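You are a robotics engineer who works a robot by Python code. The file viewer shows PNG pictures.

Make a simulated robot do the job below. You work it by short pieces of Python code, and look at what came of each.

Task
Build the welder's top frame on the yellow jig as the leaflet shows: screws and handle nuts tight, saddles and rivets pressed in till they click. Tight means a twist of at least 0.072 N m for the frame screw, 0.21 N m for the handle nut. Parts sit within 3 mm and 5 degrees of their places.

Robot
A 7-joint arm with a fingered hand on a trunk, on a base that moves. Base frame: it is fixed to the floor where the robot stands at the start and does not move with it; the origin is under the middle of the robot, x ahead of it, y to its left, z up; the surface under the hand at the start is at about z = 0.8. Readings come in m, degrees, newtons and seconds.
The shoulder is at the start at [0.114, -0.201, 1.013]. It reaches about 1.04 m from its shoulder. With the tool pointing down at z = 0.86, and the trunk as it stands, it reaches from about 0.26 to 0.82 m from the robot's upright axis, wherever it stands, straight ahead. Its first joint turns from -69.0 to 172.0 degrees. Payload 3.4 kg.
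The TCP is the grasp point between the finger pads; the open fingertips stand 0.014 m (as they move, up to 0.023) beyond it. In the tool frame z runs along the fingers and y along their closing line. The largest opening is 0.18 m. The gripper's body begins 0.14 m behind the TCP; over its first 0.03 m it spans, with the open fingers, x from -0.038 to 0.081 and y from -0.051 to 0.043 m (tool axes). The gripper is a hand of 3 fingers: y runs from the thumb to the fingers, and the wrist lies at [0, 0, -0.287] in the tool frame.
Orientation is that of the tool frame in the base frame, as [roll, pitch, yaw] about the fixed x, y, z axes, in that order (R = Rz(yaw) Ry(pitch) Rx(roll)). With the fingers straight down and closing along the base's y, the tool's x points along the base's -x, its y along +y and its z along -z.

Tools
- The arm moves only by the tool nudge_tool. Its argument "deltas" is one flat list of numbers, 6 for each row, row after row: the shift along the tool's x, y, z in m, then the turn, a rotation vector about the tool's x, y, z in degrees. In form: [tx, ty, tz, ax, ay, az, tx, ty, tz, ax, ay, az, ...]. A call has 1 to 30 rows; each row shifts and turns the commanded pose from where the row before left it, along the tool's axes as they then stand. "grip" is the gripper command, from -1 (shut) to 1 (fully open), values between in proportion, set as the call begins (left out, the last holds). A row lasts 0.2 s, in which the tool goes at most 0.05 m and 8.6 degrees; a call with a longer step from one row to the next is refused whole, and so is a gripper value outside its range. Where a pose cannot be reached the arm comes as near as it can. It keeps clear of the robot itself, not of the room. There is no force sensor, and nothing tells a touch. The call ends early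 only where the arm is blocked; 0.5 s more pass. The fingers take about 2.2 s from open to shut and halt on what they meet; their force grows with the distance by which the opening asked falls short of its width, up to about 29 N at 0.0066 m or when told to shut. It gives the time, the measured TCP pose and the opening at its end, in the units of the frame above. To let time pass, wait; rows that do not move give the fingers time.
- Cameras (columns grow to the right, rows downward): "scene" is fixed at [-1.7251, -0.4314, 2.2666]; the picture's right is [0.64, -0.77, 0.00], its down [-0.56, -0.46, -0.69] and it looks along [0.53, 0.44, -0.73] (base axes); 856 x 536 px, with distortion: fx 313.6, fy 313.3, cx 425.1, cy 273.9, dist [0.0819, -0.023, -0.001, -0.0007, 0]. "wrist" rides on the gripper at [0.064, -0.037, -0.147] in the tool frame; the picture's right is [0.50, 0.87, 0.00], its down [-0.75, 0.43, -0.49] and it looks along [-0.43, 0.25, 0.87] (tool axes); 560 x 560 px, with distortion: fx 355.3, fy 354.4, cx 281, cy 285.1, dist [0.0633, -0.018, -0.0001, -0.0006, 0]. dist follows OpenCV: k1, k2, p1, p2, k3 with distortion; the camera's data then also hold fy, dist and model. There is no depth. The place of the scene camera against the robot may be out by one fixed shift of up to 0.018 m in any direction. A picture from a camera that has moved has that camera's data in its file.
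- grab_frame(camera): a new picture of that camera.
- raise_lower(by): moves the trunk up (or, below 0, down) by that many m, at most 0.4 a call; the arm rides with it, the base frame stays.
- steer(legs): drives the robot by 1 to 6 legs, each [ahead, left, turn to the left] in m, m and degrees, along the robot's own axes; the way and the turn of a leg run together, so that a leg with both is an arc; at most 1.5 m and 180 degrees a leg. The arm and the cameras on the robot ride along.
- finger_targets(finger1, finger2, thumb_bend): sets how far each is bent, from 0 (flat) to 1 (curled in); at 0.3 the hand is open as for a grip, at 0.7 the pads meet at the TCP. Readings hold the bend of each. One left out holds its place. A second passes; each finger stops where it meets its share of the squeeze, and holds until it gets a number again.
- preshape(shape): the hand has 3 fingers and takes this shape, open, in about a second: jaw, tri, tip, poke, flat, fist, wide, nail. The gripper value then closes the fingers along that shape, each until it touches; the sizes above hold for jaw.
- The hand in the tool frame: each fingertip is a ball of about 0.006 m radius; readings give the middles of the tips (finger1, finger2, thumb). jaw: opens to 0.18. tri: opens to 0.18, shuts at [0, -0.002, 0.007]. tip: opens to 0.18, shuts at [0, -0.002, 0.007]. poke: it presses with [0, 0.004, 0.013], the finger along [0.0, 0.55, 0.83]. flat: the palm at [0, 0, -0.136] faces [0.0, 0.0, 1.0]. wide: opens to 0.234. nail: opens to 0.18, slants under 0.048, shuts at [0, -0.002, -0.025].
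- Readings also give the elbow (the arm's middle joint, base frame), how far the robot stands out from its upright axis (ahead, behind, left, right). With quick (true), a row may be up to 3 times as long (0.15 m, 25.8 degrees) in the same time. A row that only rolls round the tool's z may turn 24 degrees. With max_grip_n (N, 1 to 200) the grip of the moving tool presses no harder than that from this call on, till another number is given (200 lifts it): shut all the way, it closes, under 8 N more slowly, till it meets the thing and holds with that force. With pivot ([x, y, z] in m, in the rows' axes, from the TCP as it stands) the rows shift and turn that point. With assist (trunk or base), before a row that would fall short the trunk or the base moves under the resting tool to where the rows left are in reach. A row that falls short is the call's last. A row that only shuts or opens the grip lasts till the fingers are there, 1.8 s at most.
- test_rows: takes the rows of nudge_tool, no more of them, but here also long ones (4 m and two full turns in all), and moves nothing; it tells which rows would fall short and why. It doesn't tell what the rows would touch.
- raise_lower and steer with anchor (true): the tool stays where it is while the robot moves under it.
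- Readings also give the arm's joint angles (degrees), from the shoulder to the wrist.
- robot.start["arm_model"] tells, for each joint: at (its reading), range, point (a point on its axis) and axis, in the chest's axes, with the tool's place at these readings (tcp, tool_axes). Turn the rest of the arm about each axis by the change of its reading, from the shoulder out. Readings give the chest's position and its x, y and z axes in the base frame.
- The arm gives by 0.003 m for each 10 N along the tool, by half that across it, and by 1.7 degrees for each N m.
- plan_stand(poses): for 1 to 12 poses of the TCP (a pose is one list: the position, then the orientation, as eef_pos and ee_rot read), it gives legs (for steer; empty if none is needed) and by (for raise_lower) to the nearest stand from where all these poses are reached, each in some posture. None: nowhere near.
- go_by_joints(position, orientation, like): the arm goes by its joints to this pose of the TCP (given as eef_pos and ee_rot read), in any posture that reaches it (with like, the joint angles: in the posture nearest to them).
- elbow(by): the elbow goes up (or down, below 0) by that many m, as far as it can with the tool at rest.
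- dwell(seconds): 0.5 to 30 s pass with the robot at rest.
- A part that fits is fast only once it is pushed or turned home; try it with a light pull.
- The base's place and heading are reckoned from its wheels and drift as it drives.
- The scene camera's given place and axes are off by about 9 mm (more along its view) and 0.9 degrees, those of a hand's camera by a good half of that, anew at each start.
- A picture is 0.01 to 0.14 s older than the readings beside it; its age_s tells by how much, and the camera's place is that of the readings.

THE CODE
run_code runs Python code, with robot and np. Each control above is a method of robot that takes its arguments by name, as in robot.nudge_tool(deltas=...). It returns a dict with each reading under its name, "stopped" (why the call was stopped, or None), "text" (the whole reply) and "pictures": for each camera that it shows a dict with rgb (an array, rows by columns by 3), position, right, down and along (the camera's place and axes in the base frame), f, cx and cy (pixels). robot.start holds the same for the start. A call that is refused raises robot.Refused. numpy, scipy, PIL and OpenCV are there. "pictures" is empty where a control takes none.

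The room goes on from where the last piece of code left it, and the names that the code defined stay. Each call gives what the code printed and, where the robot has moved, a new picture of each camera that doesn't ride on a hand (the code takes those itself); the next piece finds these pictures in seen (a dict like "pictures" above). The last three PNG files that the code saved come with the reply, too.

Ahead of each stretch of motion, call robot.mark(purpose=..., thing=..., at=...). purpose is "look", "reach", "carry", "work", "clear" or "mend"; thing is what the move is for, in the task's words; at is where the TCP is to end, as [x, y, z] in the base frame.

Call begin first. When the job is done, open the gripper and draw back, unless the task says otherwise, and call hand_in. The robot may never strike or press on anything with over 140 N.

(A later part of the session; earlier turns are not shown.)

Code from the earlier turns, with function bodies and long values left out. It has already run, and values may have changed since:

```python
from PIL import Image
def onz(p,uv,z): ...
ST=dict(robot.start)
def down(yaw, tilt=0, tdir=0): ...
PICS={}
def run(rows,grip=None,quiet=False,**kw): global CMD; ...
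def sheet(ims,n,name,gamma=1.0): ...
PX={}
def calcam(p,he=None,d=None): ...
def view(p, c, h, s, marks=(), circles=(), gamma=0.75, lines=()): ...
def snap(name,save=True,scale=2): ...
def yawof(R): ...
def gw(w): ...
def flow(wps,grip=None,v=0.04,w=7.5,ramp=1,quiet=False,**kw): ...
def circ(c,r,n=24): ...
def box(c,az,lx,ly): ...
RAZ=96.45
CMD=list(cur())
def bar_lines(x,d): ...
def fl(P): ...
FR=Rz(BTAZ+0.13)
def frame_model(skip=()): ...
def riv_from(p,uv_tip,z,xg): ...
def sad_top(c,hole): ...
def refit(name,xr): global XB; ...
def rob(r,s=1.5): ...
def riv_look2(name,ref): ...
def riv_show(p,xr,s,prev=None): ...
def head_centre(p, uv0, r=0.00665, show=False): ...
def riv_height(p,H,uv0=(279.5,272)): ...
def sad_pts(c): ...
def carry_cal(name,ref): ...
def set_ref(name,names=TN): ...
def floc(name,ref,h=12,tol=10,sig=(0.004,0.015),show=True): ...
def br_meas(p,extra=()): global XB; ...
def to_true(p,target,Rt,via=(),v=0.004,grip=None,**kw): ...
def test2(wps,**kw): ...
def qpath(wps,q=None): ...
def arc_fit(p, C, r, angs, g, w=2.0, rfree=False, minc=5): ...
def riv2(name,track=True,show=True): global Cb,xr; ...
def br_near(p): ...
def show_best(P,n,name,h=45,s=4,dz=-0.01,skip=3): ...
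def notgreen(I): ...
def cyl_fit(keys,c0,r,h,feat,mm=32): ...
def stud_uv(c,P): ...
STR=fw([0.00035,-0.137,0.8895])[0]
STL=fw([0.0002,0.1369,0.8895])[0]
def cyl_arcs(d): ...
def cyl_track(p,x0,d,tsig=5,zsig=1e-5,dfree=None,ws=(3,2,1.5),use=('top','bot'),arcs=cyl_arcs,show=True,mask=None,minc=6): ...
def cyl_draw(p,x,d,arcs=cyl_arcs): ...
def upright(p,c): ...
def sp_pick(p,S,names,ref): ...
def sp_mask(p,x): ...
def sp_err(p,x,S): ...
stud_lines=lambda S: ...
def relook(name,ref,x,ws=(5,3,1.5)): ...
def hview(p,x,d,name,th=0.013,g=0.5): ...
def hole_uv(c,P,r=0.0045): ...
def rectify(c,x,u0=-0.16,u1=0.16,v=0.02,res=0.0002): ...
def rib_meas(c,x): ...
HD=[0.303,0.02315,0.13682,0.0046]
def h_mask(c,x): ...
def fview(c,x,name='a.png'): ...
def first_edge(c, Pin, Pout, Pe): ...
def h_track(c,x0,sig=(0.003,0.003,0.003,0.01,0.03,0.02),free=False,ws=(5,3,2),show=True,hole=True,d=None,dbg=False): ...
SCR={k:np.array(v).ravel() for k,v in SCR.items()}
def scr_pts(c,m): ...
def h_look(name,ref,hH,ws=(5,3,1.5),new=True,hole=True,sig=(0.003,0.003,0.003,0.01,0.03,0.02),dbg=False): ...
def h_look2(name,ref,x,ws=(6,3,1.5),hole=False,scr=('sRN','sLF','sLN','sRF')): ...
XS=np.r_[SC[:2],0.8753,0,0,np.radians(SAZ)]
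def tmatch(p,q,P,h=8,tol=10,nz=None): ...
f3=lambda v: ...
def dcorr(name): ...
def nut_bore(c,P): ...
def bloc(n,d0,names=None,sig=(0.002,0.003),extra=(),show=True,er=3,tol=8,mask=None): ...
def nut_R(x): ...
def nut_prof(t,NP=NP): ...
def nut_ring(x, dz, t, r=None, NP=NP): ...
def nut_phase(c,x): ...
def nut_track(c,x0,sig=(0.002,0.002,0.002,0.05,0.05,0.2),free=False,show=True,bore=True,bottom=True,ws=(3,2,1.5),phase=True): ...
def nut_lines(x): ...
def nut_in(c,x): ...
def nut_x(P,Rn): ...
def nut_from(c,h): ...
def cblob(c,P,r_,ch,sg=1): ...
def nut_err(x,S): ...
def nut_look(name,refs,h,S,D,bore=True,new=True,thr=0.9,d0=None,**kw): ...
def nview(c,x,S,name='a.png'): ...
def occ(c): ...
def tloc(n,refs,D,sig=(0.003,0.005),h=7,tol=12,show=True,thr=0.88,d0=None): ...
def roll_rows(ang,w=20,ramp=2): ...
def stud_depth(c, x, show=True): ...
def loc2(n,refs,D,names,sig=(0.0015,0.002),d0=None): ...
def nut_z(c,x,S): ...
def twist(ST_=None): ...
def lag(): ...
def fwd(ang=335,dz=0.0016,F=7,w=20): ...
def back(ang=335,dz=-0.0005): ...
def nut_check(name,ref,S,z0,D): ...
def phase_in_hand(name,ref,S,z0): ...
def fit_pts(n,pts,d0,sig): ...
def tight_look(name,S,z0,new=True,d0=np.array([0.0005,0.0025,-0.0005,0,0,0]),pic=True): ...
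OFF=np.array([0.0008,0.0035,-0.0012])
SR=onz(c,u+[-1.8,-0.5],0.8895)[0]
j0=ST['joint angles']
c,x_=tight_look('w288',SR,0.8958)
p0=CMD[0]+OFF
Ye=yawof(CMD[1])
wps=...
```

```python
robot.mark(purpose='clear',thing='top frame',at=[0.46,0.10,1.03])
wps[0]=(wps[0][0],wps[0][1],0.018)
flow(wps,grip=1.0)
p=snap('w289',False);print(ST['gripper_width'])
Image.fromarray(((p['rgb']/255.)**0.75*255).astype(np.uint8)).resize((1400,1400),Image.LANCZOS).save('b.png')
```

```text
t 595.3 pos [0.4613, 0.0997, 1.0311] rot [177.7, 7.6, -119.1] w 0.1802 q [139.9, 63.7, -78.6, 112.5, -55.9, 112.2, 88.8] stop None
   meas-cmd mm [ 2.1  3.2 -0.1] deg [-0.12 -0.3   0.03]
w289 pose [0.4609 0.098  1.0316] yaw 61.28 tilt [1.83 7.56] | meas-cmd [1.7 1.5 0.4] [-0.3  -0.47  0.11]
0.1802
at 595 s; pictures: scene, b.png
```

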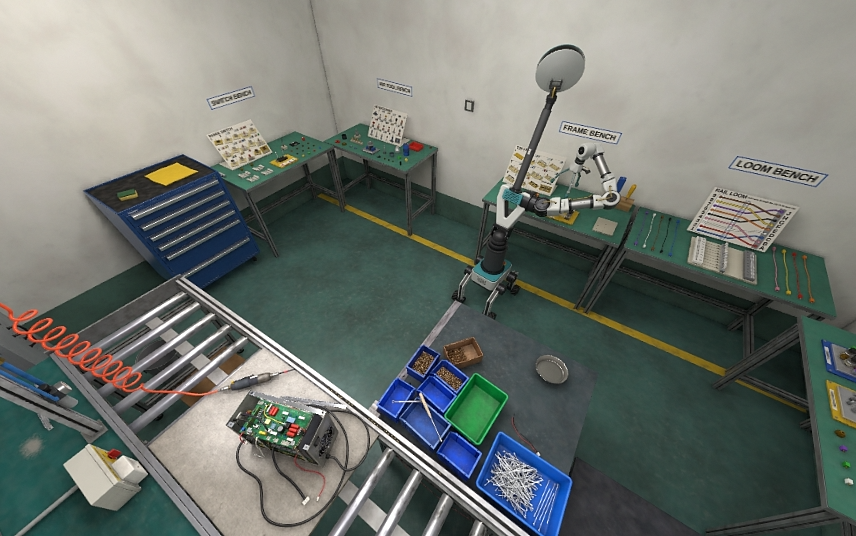

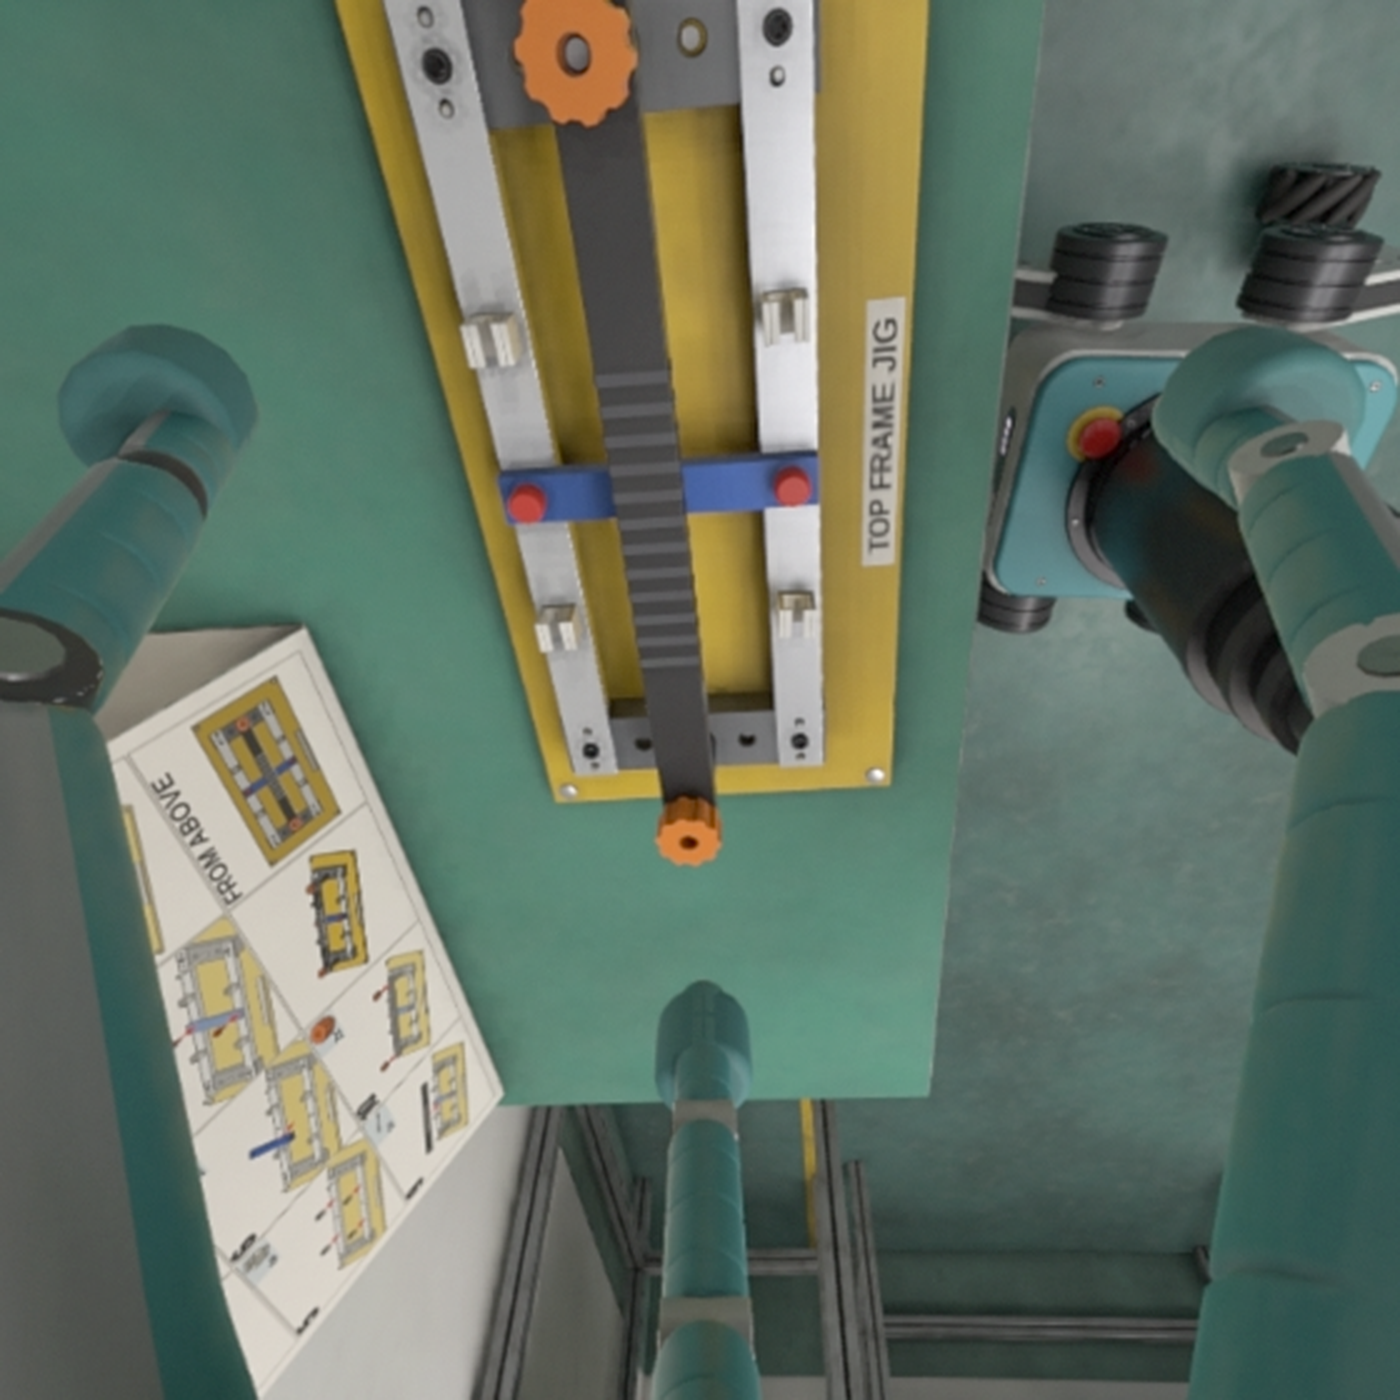

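```python
n='w289';d0=np.array([0.0005,0.002,0,0,0,0]);cc=calcam(PICS[n],None,d0);pts=[]
for P,r_,ch,sg in [(PX[k],0.0045,[-0.3,-0.3,1],1) for k in ('C1','C2')]+[(P,0.005,None,-1) for P in SCR.values()]:
    uv,q_=cblob(cc,P,r_,ch,sg);pts.append((P,uv))
c,d,e=fit_pts(n,pts,d0,(0.002,0.003));PICS[n]['cal']=c;print(np.round(e,2))
for nm,P,r_,ch,sg in [('rivN',f3([-52.2,0,843]),0.007,[1,-0.5,-0.5],1),('rivF',f3([52.2,0,843]),0.007,[1,-0.5,-0.5],1),('nutL',np.r_[STL[:2],0.888],0.015,[1,-0.8,-0.2],1)]:
    uv,q_=cblob(c,P,r_,ch,sg);print(nm,np.round((onz(c,uv,P[2])[0]-P)@FR*1000,1))
LL=[M[1] for M in frame_model(('Ne','Fe'))]+[circ(P,0.005) for P in SCR.values()]+[circ(np.r_[S[:2],0.8957],0.01425) for S in (STL,STR)]+bar_lines(XS+[0,0,0.0008,0,0,0],HD)[:1]+[f3([u_,v_,846])+box([0,0,0],RAZ,0.007,0.008) for u_ in (-52.2,52.2) for v_ in (-60,60)]+[circ(f3([u_,0,846]),0.0065) for u_ in (-52.2,52.2)]
sheet([view(c,(260,180),185,4,lines=LL,gamma=0.7)],1,'a.png')
im=robot.grab_frame(camera='scene')['pictures']['scene']['rgb'];Image.fromarray(im[120:270,470:670]).resize((1200,900),Image.LANCZOS).save('sc.png')
```

```text
[0.48 0.4  0.21 0.6  0.38 0.22]
rivN [0.1 1.  0. ]
rivF [ 0.1 -0.2  0. ]
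nutL [0.1 2.4 0. ]
at 595 s; pictures: a.png, sc.png
```

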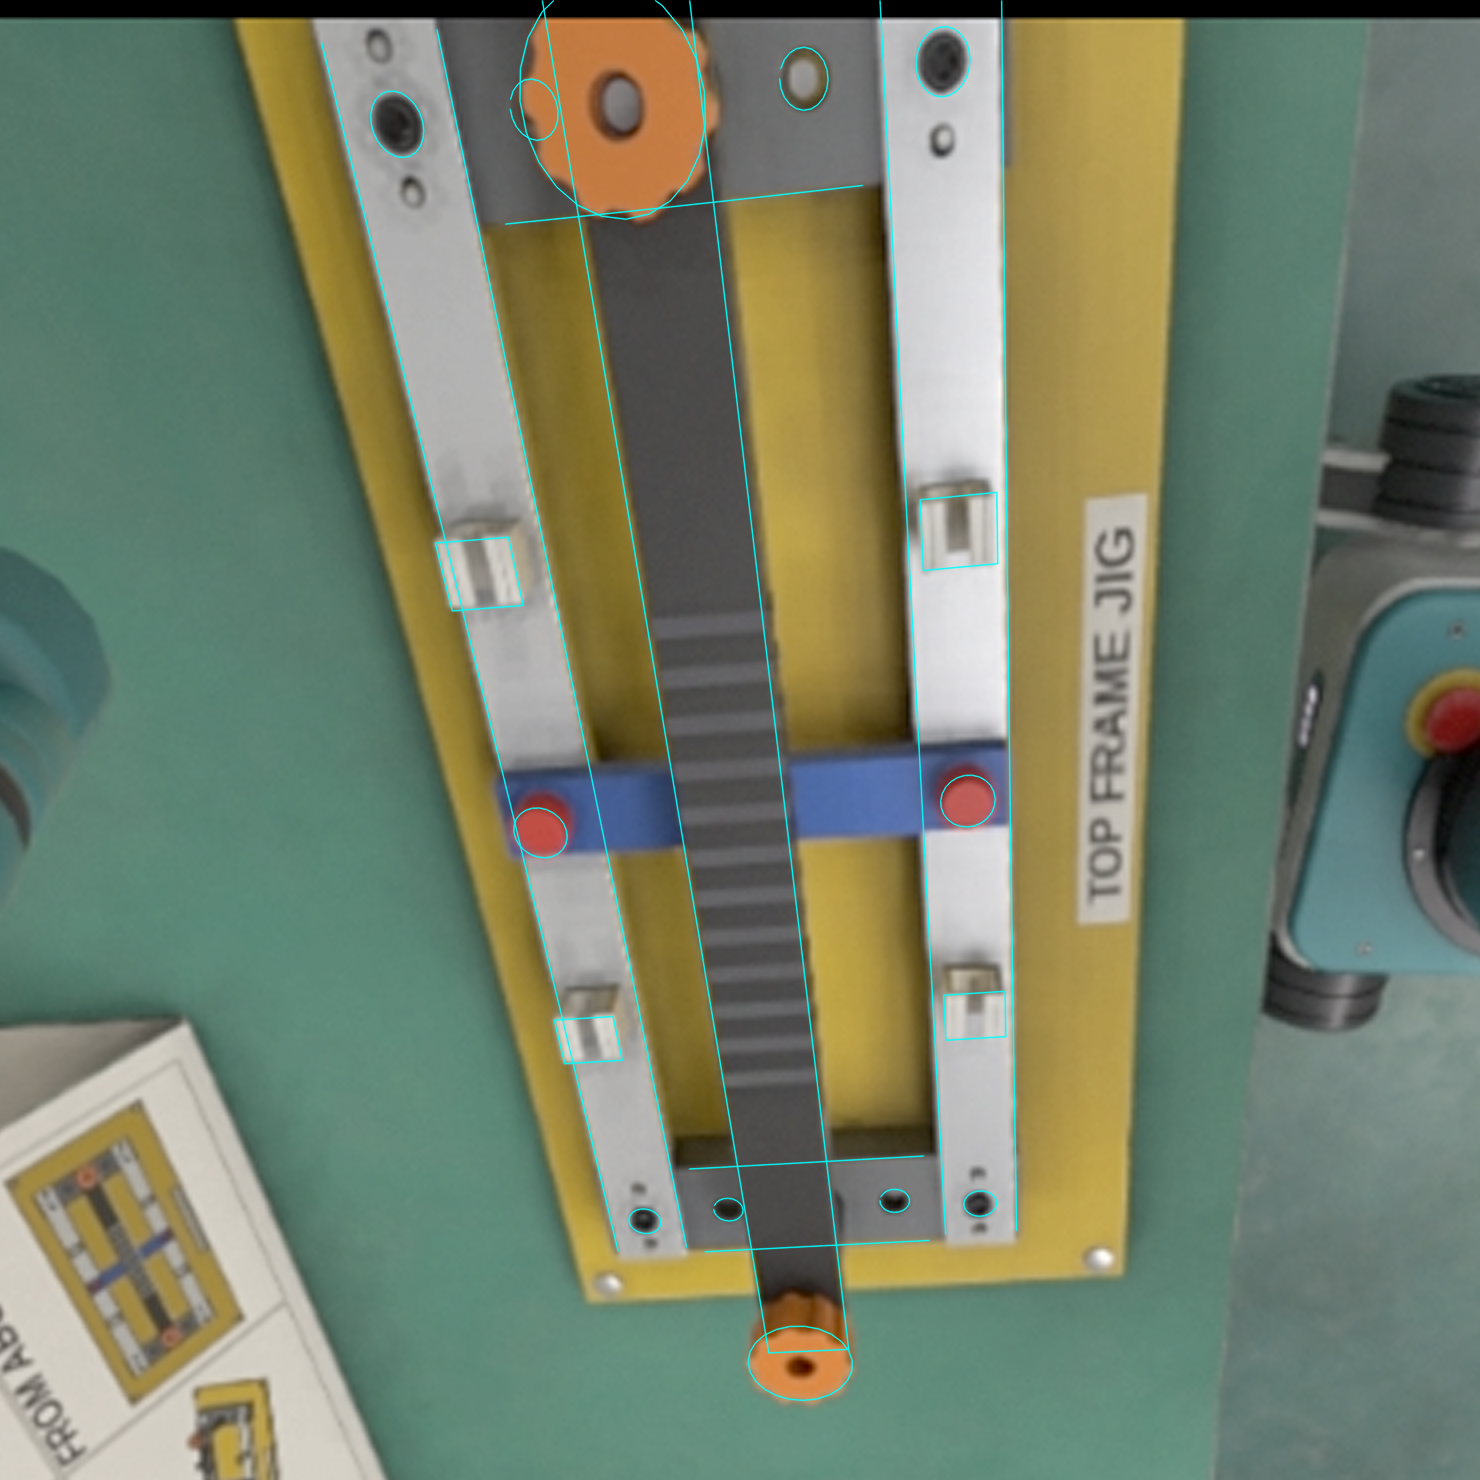

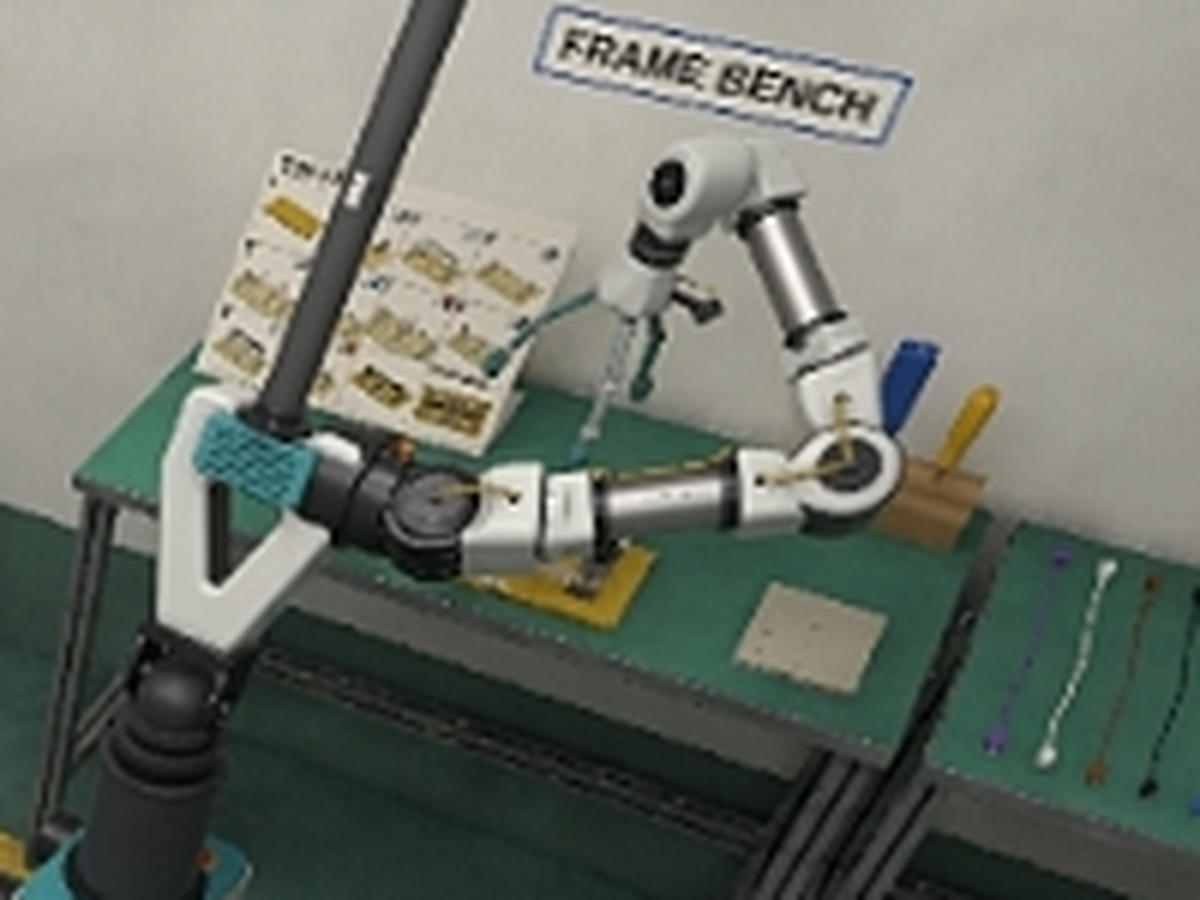

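Request:
hand_in()

```text
Handed in.
```

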